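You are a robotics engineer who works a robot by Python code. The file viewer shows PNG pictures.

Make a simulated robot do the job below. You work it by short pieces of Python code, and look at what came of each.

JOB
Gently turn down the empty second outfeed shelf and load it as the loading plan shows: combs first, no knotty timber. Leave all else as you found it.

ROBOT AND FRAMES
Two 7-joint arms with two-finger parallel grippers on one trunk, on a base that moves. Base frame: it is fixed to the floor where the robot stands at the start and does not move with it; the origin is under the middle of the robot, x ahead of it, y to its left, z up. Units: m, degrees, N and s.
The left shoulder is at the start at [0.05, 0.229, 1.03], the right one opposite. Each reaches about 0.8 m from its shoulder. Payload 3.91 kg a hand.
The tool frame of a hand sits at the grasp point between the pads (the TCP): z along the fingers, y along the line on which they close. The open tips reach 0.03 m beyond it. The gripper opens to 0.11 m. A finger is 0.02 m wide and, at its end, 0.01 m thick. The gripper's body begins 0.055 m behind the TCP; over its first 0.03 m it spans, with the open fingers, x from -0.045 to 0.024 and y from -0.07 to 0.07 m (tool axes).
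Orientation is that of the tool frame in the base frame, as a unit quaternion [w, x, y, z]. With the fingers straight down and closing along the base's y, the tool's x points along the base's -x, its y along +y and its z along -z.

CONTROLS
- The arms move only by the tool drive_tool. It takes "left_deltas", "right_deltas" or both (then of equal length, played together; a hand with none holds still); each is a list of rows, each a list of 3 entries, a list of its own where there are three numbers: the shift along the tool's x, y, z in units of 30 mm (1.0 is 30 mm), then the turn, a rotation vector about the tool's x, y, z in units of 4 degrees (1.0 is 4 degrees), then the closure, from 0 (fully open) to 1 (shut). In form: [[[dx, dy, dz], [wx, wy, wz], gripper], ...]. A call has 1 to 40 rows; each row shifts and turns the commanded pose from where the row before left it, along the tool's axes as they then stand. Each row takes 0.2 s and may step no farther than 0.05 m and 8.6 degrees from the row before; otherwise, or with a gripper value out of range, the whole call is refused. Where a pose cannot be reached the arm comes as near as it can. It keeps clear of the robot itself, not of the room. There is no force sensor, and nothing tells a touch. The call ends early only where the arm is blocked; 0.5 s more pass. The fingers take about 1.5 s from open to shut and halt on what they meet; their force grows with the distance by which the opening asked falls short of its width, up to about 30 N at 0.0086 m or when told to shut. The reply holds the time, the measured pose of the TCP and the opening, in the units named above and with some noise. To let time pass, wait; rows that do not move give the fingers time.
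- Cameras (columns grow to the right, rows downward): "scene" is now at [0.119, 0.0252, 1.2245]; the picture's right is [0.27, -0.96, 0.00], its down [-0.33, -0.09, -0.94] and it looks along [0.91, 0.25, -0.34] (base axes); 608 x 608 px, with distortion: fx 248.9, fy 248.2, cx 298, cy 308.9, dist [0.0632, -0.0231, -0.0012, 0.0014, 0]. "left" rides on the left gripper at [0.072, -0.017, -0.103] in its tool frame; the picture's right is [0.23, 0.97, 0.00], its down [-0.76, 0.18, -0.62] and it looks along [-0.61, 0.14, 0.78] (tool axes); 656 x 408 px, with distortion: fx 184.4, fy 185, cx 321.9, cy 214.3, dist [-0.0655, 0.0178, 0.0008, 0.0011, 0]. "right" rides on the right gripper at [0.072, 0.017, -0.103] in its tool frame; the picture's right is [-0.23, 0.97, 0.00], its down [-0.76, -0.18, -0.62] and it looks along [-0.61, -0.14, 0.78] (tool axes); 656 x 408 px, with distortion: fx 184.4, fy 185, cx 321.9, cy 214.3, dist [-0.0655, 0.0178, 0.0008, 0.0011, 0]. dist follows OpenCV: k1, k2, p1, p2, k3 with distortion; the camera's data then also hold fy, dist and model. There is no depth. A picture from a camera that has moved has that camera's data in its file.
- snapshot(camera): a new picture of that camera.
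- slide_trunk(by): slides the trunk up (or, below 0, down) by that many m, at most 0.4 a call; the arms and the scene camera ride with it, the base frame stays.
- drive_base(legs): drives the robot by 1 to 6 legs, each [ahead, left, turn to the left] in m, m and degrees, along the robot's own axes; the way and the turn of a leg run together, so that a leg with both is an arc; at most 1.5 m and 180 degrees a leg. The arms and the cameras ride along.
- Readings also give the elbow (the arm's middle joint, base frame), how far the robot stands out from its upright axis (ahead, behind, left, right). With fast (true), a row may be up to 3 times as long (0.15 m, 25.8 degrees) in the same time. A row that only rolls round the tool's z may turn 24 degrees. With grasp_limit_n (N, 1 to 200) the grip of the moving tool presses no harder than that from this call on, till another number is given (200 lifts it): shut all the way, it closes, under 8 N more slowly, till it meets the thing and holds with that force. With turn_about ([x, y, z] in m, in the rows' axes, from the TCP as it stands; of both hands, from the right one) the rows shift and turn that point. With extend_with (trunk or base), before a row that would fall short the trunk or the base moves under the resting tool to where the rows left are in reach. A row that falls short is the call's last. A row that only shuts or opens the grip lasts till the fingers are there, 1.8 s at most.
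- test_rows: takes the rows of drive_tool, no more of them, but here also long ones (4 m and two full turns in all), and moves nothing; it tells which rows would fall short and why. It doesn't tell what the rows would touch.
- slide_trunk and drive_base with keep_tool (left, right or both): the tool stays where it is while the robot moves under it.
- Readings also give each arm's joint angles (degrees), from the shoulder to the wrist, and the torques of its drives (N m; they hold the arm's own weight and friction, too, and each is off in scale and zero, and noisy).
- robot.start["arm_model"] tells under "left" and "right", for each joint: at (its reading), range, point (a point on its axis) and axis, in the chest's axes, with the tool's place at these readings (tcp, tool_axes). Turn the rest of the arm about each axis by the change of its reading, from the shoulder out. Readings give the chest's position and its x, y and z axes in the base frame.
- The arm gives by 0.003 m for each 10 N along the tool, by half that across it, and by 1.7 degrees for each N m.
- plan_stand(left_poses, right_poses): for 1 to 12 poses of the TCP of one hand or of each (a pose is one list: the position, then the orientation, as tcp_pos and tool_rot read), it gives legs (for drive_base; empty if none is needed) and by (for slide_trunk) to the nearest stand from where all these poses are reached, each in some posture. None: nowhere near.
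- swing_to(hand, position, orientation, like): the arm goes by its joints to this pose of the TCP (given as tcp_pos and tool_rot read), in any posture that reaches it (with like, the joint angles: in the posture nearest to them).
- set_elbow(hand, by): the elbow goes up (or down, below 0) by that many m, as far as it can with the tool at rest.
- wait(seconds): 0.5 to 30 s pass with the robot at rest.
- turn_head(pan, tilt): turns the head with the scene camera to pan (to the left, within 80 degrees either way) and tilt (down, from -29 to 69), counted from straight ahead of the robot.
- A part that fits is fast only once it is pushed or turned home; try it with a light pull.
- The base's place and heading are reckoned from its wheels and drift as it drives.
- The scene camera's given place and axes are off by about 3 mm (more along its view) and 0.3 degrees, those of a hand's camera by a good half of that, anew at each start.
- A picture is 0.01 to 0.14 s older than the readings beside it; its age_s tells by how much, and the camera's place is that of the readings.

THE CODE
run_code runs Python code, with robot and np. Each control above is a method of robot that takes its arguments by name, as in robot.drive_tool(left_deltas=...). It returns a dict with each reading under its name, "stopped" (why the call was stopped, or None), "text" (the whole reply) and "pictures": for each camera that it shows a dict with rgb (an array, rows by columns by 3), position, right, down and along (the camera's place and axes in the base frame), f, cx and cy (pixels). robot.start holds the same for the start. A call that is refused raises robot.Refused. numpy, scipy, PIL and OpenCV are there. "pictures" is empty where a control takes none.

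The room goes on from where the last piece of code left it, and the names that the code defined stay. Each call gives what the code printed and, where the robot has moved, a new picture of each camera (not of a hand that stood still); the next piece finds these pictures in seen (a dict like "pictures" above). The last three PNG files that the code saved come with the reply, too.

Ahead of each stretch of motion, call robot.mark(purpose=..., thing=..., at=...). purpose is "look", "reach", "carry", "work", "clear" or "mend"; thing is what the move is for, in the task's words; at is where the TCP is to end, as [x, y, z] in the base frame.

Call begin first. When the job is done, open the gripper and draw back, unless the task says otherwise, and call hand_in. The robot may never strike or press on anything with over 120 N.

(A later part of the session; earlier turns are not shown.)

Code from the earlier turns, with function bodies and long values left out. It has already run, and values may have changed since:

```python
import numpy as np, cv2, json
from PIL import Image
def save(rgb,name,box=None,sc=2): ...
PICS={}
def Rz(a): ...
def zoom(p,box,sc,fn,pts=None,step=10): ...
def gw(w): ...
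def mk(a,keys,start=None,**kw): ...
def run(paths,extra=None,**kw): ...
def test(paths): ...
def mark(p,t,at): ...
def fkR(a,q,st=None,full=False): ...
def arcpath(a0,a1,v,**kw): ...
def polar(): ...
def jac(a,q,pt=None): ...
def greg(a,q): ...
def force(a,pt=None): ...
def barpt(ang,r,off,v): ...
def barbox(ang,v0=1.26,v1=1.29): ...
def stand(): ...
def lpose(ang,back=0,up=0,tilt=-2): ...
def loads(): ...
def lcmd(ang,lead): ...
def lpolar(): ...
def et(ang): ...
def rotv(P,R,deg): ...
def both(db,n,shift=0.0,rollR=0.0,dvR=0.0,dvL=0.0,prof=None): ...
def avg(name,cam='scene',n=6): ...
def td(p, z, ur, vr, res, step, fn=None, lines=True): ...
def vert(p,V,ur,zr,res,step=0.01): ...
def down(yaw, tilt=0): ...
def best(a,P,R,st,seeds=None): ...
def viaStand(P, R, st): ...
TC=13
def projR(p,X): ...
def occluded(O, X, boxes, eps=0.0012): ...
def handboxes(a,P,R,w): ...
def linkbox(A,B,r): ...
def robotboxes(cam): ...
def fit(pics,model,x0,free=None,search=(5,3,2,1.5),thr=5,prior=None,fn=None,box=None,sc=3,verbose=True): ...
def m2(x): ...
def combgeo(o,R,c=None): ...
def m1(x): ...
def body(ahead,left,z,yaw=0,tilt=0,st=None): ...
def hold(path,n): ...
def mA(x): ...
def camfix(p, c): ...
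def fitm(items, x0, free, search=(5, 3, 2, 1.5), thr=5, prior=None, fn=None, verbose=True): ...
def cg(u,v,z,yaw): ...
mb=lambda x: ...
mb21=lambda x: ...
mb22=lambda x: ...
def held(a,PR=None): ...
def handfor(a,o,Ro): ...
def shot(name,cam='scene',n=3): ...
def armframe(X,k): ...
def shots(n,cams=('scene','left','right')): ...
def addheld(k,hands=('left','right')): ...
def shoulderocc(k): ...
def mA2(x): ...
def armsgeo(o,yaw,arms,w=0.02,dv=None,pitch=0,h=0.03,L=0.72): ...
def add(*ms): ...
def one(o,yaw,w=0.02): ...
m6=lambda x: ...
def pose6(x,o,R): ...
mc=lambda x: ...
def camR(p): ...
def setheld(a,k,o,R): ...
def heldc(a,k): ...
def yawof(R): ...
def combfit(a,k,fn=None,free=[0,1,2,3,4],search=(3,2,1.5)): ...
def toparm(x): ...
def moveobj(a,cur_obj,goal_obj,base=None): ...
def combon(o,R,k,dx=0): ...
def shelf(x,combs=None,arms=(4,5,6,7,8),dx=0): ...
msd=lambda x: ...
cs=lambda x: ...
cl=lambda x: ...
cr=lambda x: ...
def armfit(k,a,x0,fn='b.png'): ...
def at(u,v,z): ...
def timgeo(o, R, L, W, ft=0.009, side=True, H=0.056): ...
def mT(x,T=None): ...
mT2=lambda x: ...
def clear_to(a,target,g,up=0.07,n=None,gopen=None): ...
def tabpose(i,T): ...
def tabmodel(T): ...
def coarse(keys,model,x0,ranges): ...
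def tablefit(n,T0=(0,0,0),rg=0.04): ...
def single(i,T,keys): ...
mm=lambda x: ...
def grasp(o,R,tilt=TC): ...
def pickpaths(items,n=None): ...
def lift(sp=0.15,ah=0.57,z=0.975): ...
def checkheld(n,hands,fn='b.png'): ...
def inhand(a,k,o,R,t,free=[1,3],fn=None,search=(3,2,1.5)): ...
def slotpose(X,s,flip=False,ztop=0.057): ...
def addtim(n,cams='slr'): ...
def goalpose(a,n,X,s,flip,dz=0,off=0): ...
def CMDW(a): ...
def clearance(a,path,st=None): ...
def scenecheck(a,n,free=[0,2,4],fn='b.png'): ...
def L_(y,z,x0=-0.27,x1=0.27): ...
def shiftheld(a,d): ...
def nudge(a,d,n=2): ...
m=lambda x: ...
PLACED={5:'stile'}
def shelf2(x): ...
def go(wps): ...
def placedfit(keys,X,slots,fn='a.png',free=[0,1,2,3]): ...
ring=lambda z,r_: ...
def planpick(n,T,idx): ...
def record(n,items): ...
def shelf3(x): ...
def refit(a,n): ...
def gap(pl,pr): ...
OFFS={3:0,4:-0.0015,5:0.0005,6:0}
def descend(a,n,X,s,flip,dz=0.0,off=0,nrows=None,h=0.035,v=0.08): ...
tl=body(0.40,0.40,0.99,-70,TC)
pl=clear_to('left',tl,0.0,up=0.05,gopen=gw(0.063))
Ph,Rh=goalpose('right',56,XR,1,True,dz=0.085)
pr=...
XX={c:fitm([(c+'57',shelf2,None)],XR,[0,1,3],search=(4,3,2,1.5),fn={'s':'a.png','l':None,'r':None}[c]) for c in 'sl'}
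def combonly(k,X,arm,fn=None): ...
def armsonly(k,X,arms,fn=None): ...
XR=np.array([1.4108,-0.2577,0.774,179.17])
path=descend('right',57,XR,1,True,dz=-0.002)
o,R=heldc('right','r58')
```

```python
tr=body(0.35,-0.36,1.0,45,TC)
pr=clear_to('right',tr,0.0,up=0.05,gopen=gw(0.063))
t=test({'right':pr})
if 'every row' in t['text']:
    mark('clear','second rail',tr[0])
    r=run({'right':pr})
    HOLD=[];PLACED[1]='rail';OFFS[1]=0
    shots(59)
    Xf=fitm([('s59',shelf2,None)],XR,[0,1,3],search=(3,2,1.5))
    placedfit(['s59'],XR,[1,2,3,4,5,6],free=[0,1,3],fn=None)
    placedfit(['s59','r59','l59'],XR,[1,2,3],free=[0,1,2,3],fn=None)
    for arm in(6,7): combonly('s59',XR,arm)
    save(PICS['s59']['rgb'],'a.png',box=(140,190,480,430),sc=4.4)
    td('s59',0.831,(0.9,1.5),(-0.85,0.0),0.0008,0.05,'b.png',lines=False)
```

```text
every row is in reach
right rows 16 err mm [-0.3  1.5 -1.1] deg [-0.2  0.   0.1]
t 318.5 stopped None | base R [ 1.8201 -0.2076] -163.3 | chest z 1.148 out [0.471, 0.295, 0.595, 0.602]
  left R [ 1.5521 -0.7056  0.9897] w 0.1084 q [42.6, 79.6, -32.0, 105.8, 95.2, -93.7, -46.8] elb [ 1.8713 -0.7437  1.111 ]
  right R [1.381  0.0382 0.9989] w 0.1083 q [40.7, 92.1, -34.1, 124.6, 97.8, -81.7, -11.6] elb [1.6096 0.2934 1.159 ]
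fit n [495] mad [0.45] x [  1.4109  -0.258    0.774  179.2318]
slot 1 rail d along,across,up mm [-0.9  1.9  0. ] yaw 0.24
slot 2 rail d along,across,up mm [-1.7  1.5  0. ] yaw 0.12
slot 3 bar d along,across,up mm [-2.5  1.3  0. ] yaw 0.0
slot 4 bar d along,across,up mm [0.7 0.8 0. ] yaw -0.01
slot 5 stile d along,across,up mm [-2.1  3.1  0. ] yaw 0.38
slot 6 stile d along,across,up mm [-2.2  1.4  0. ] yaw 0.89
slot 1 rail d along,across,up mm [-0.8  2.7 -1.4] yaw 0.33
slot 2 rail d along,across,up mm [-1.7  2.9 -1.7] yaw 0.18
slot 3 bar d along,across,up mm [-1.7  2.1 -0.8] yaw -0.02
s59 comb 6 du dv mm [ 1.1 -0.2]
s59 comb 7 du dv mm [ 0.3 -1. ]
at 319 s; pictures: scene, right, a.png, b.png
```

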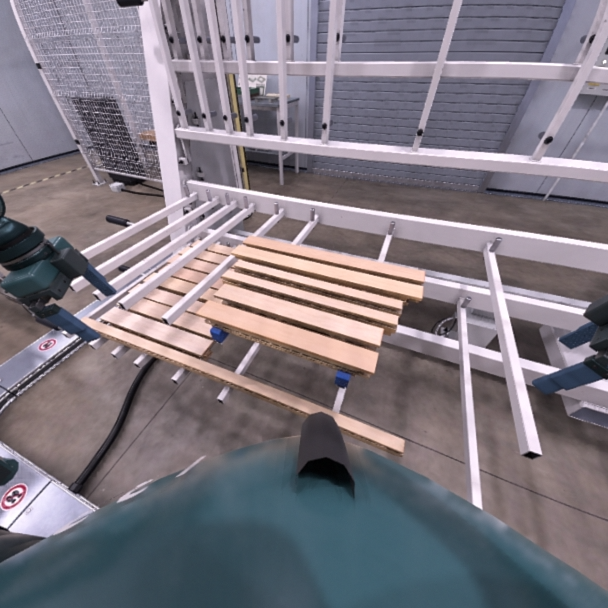

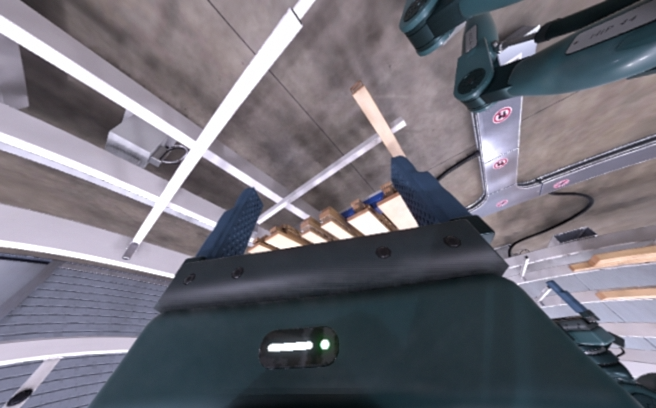

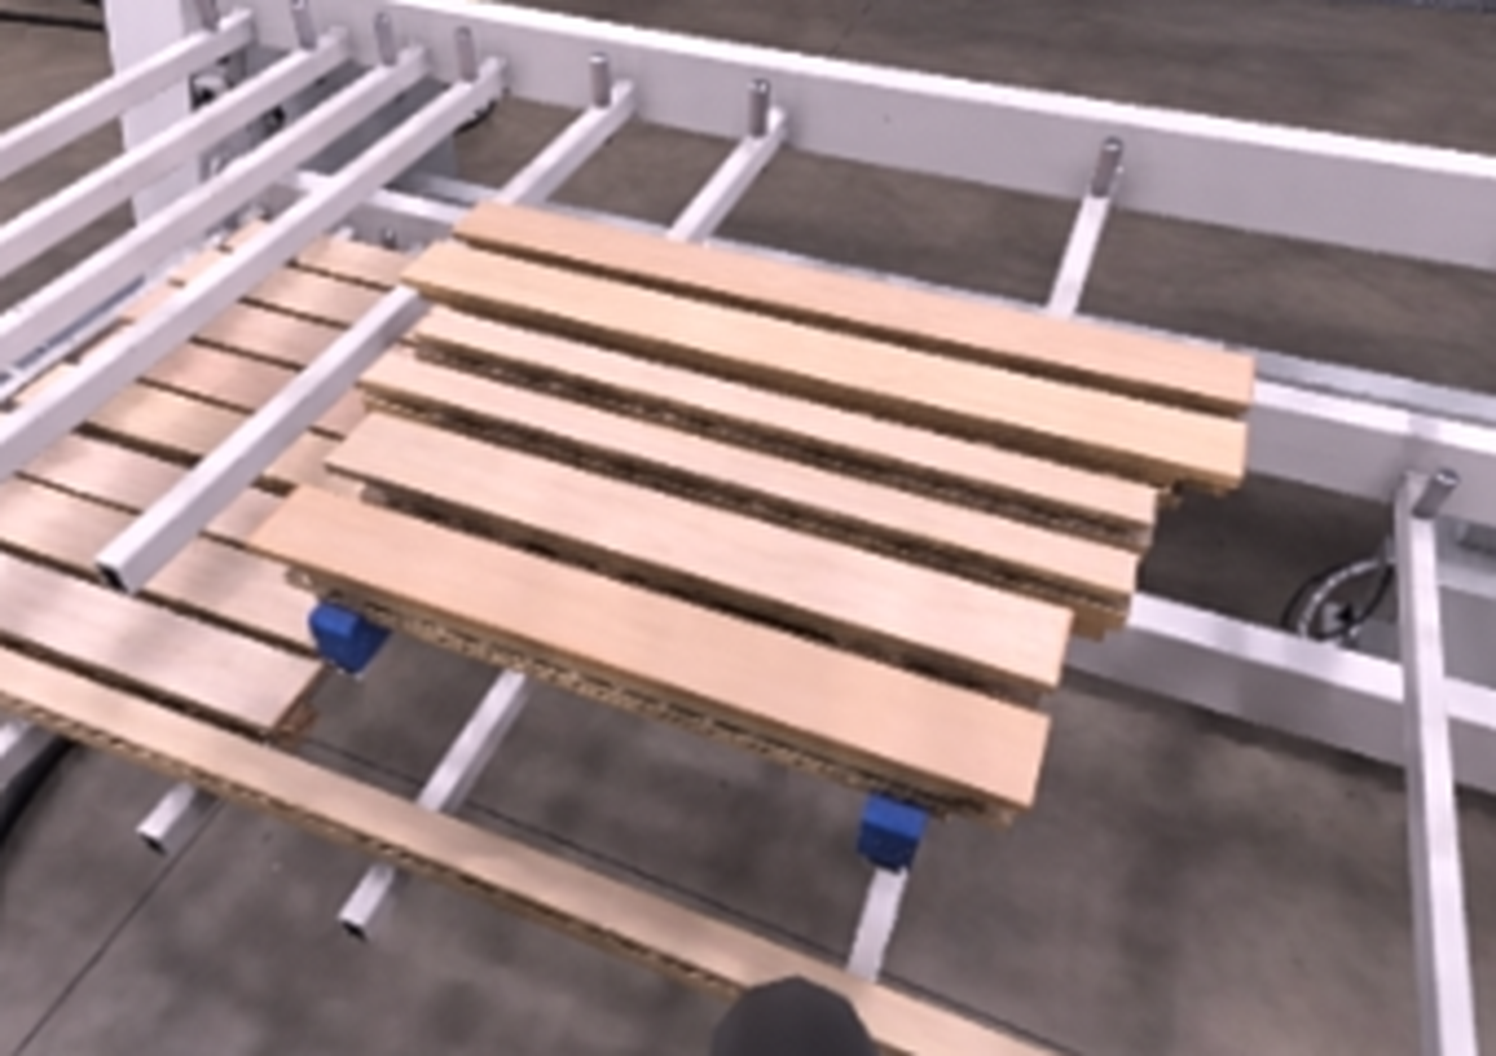

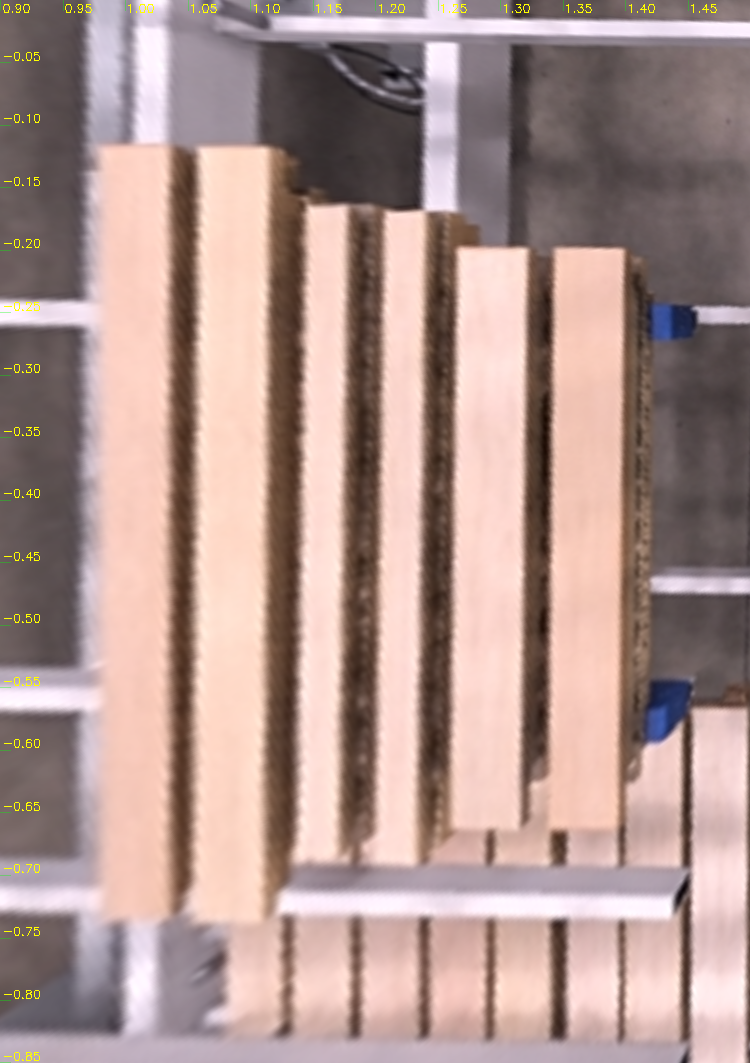

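```python
shot('s60')
a=td('s40',0.58,(0.9,1.6),(-1.3,0.1),0.0014,0.1,None,lines=False)
b=td('s60',0.58,(0.9+0.017,1.6+0.017),(-1.3-0.014,0.1-0.014),0.0014,0.1,None,lines=False)
h=min(a.shape[0],b.shape[0]);Image.fromarray(np.hstack([a[:h],b[:h]])).save('a.png')
save(PICS['s60']['rgb'],'b.png',sc=2)
```

```text
at 319 s; pictures: a.png, b.png
```

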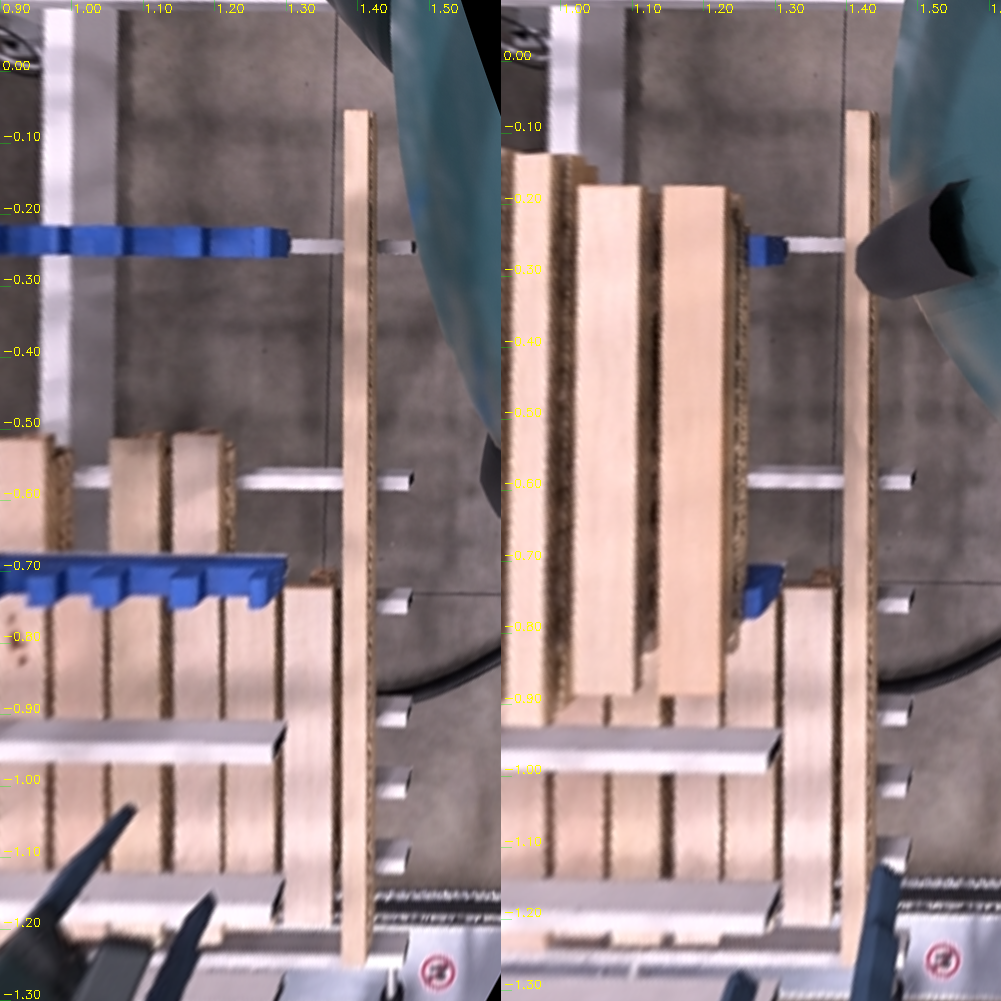

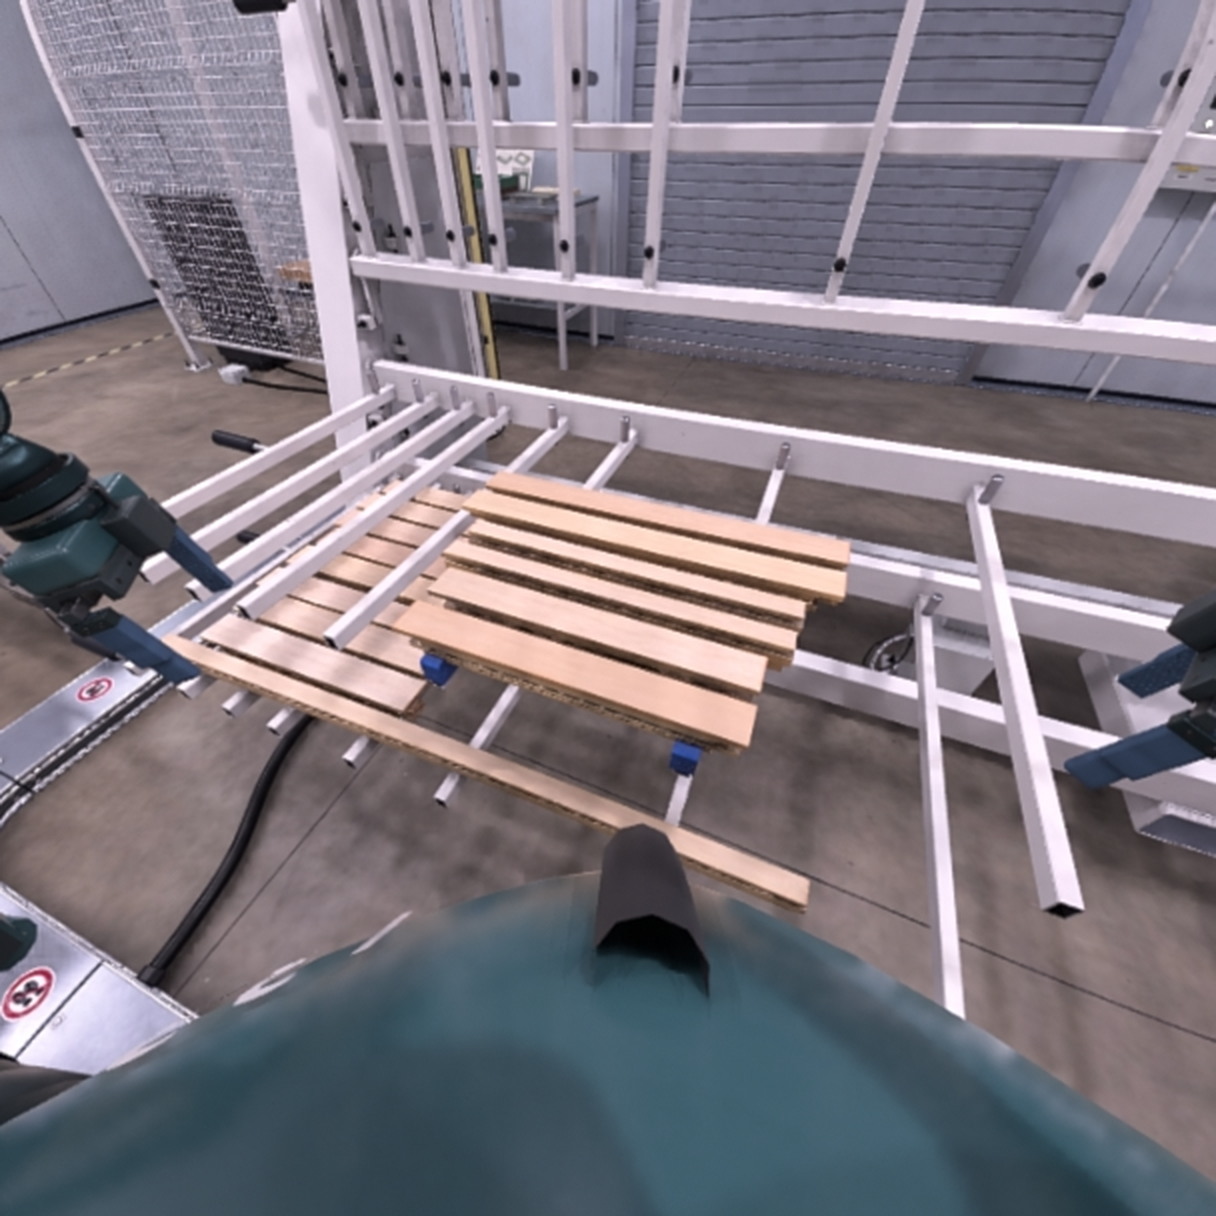

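Request:
hand_in()

```text
Handed in.
```

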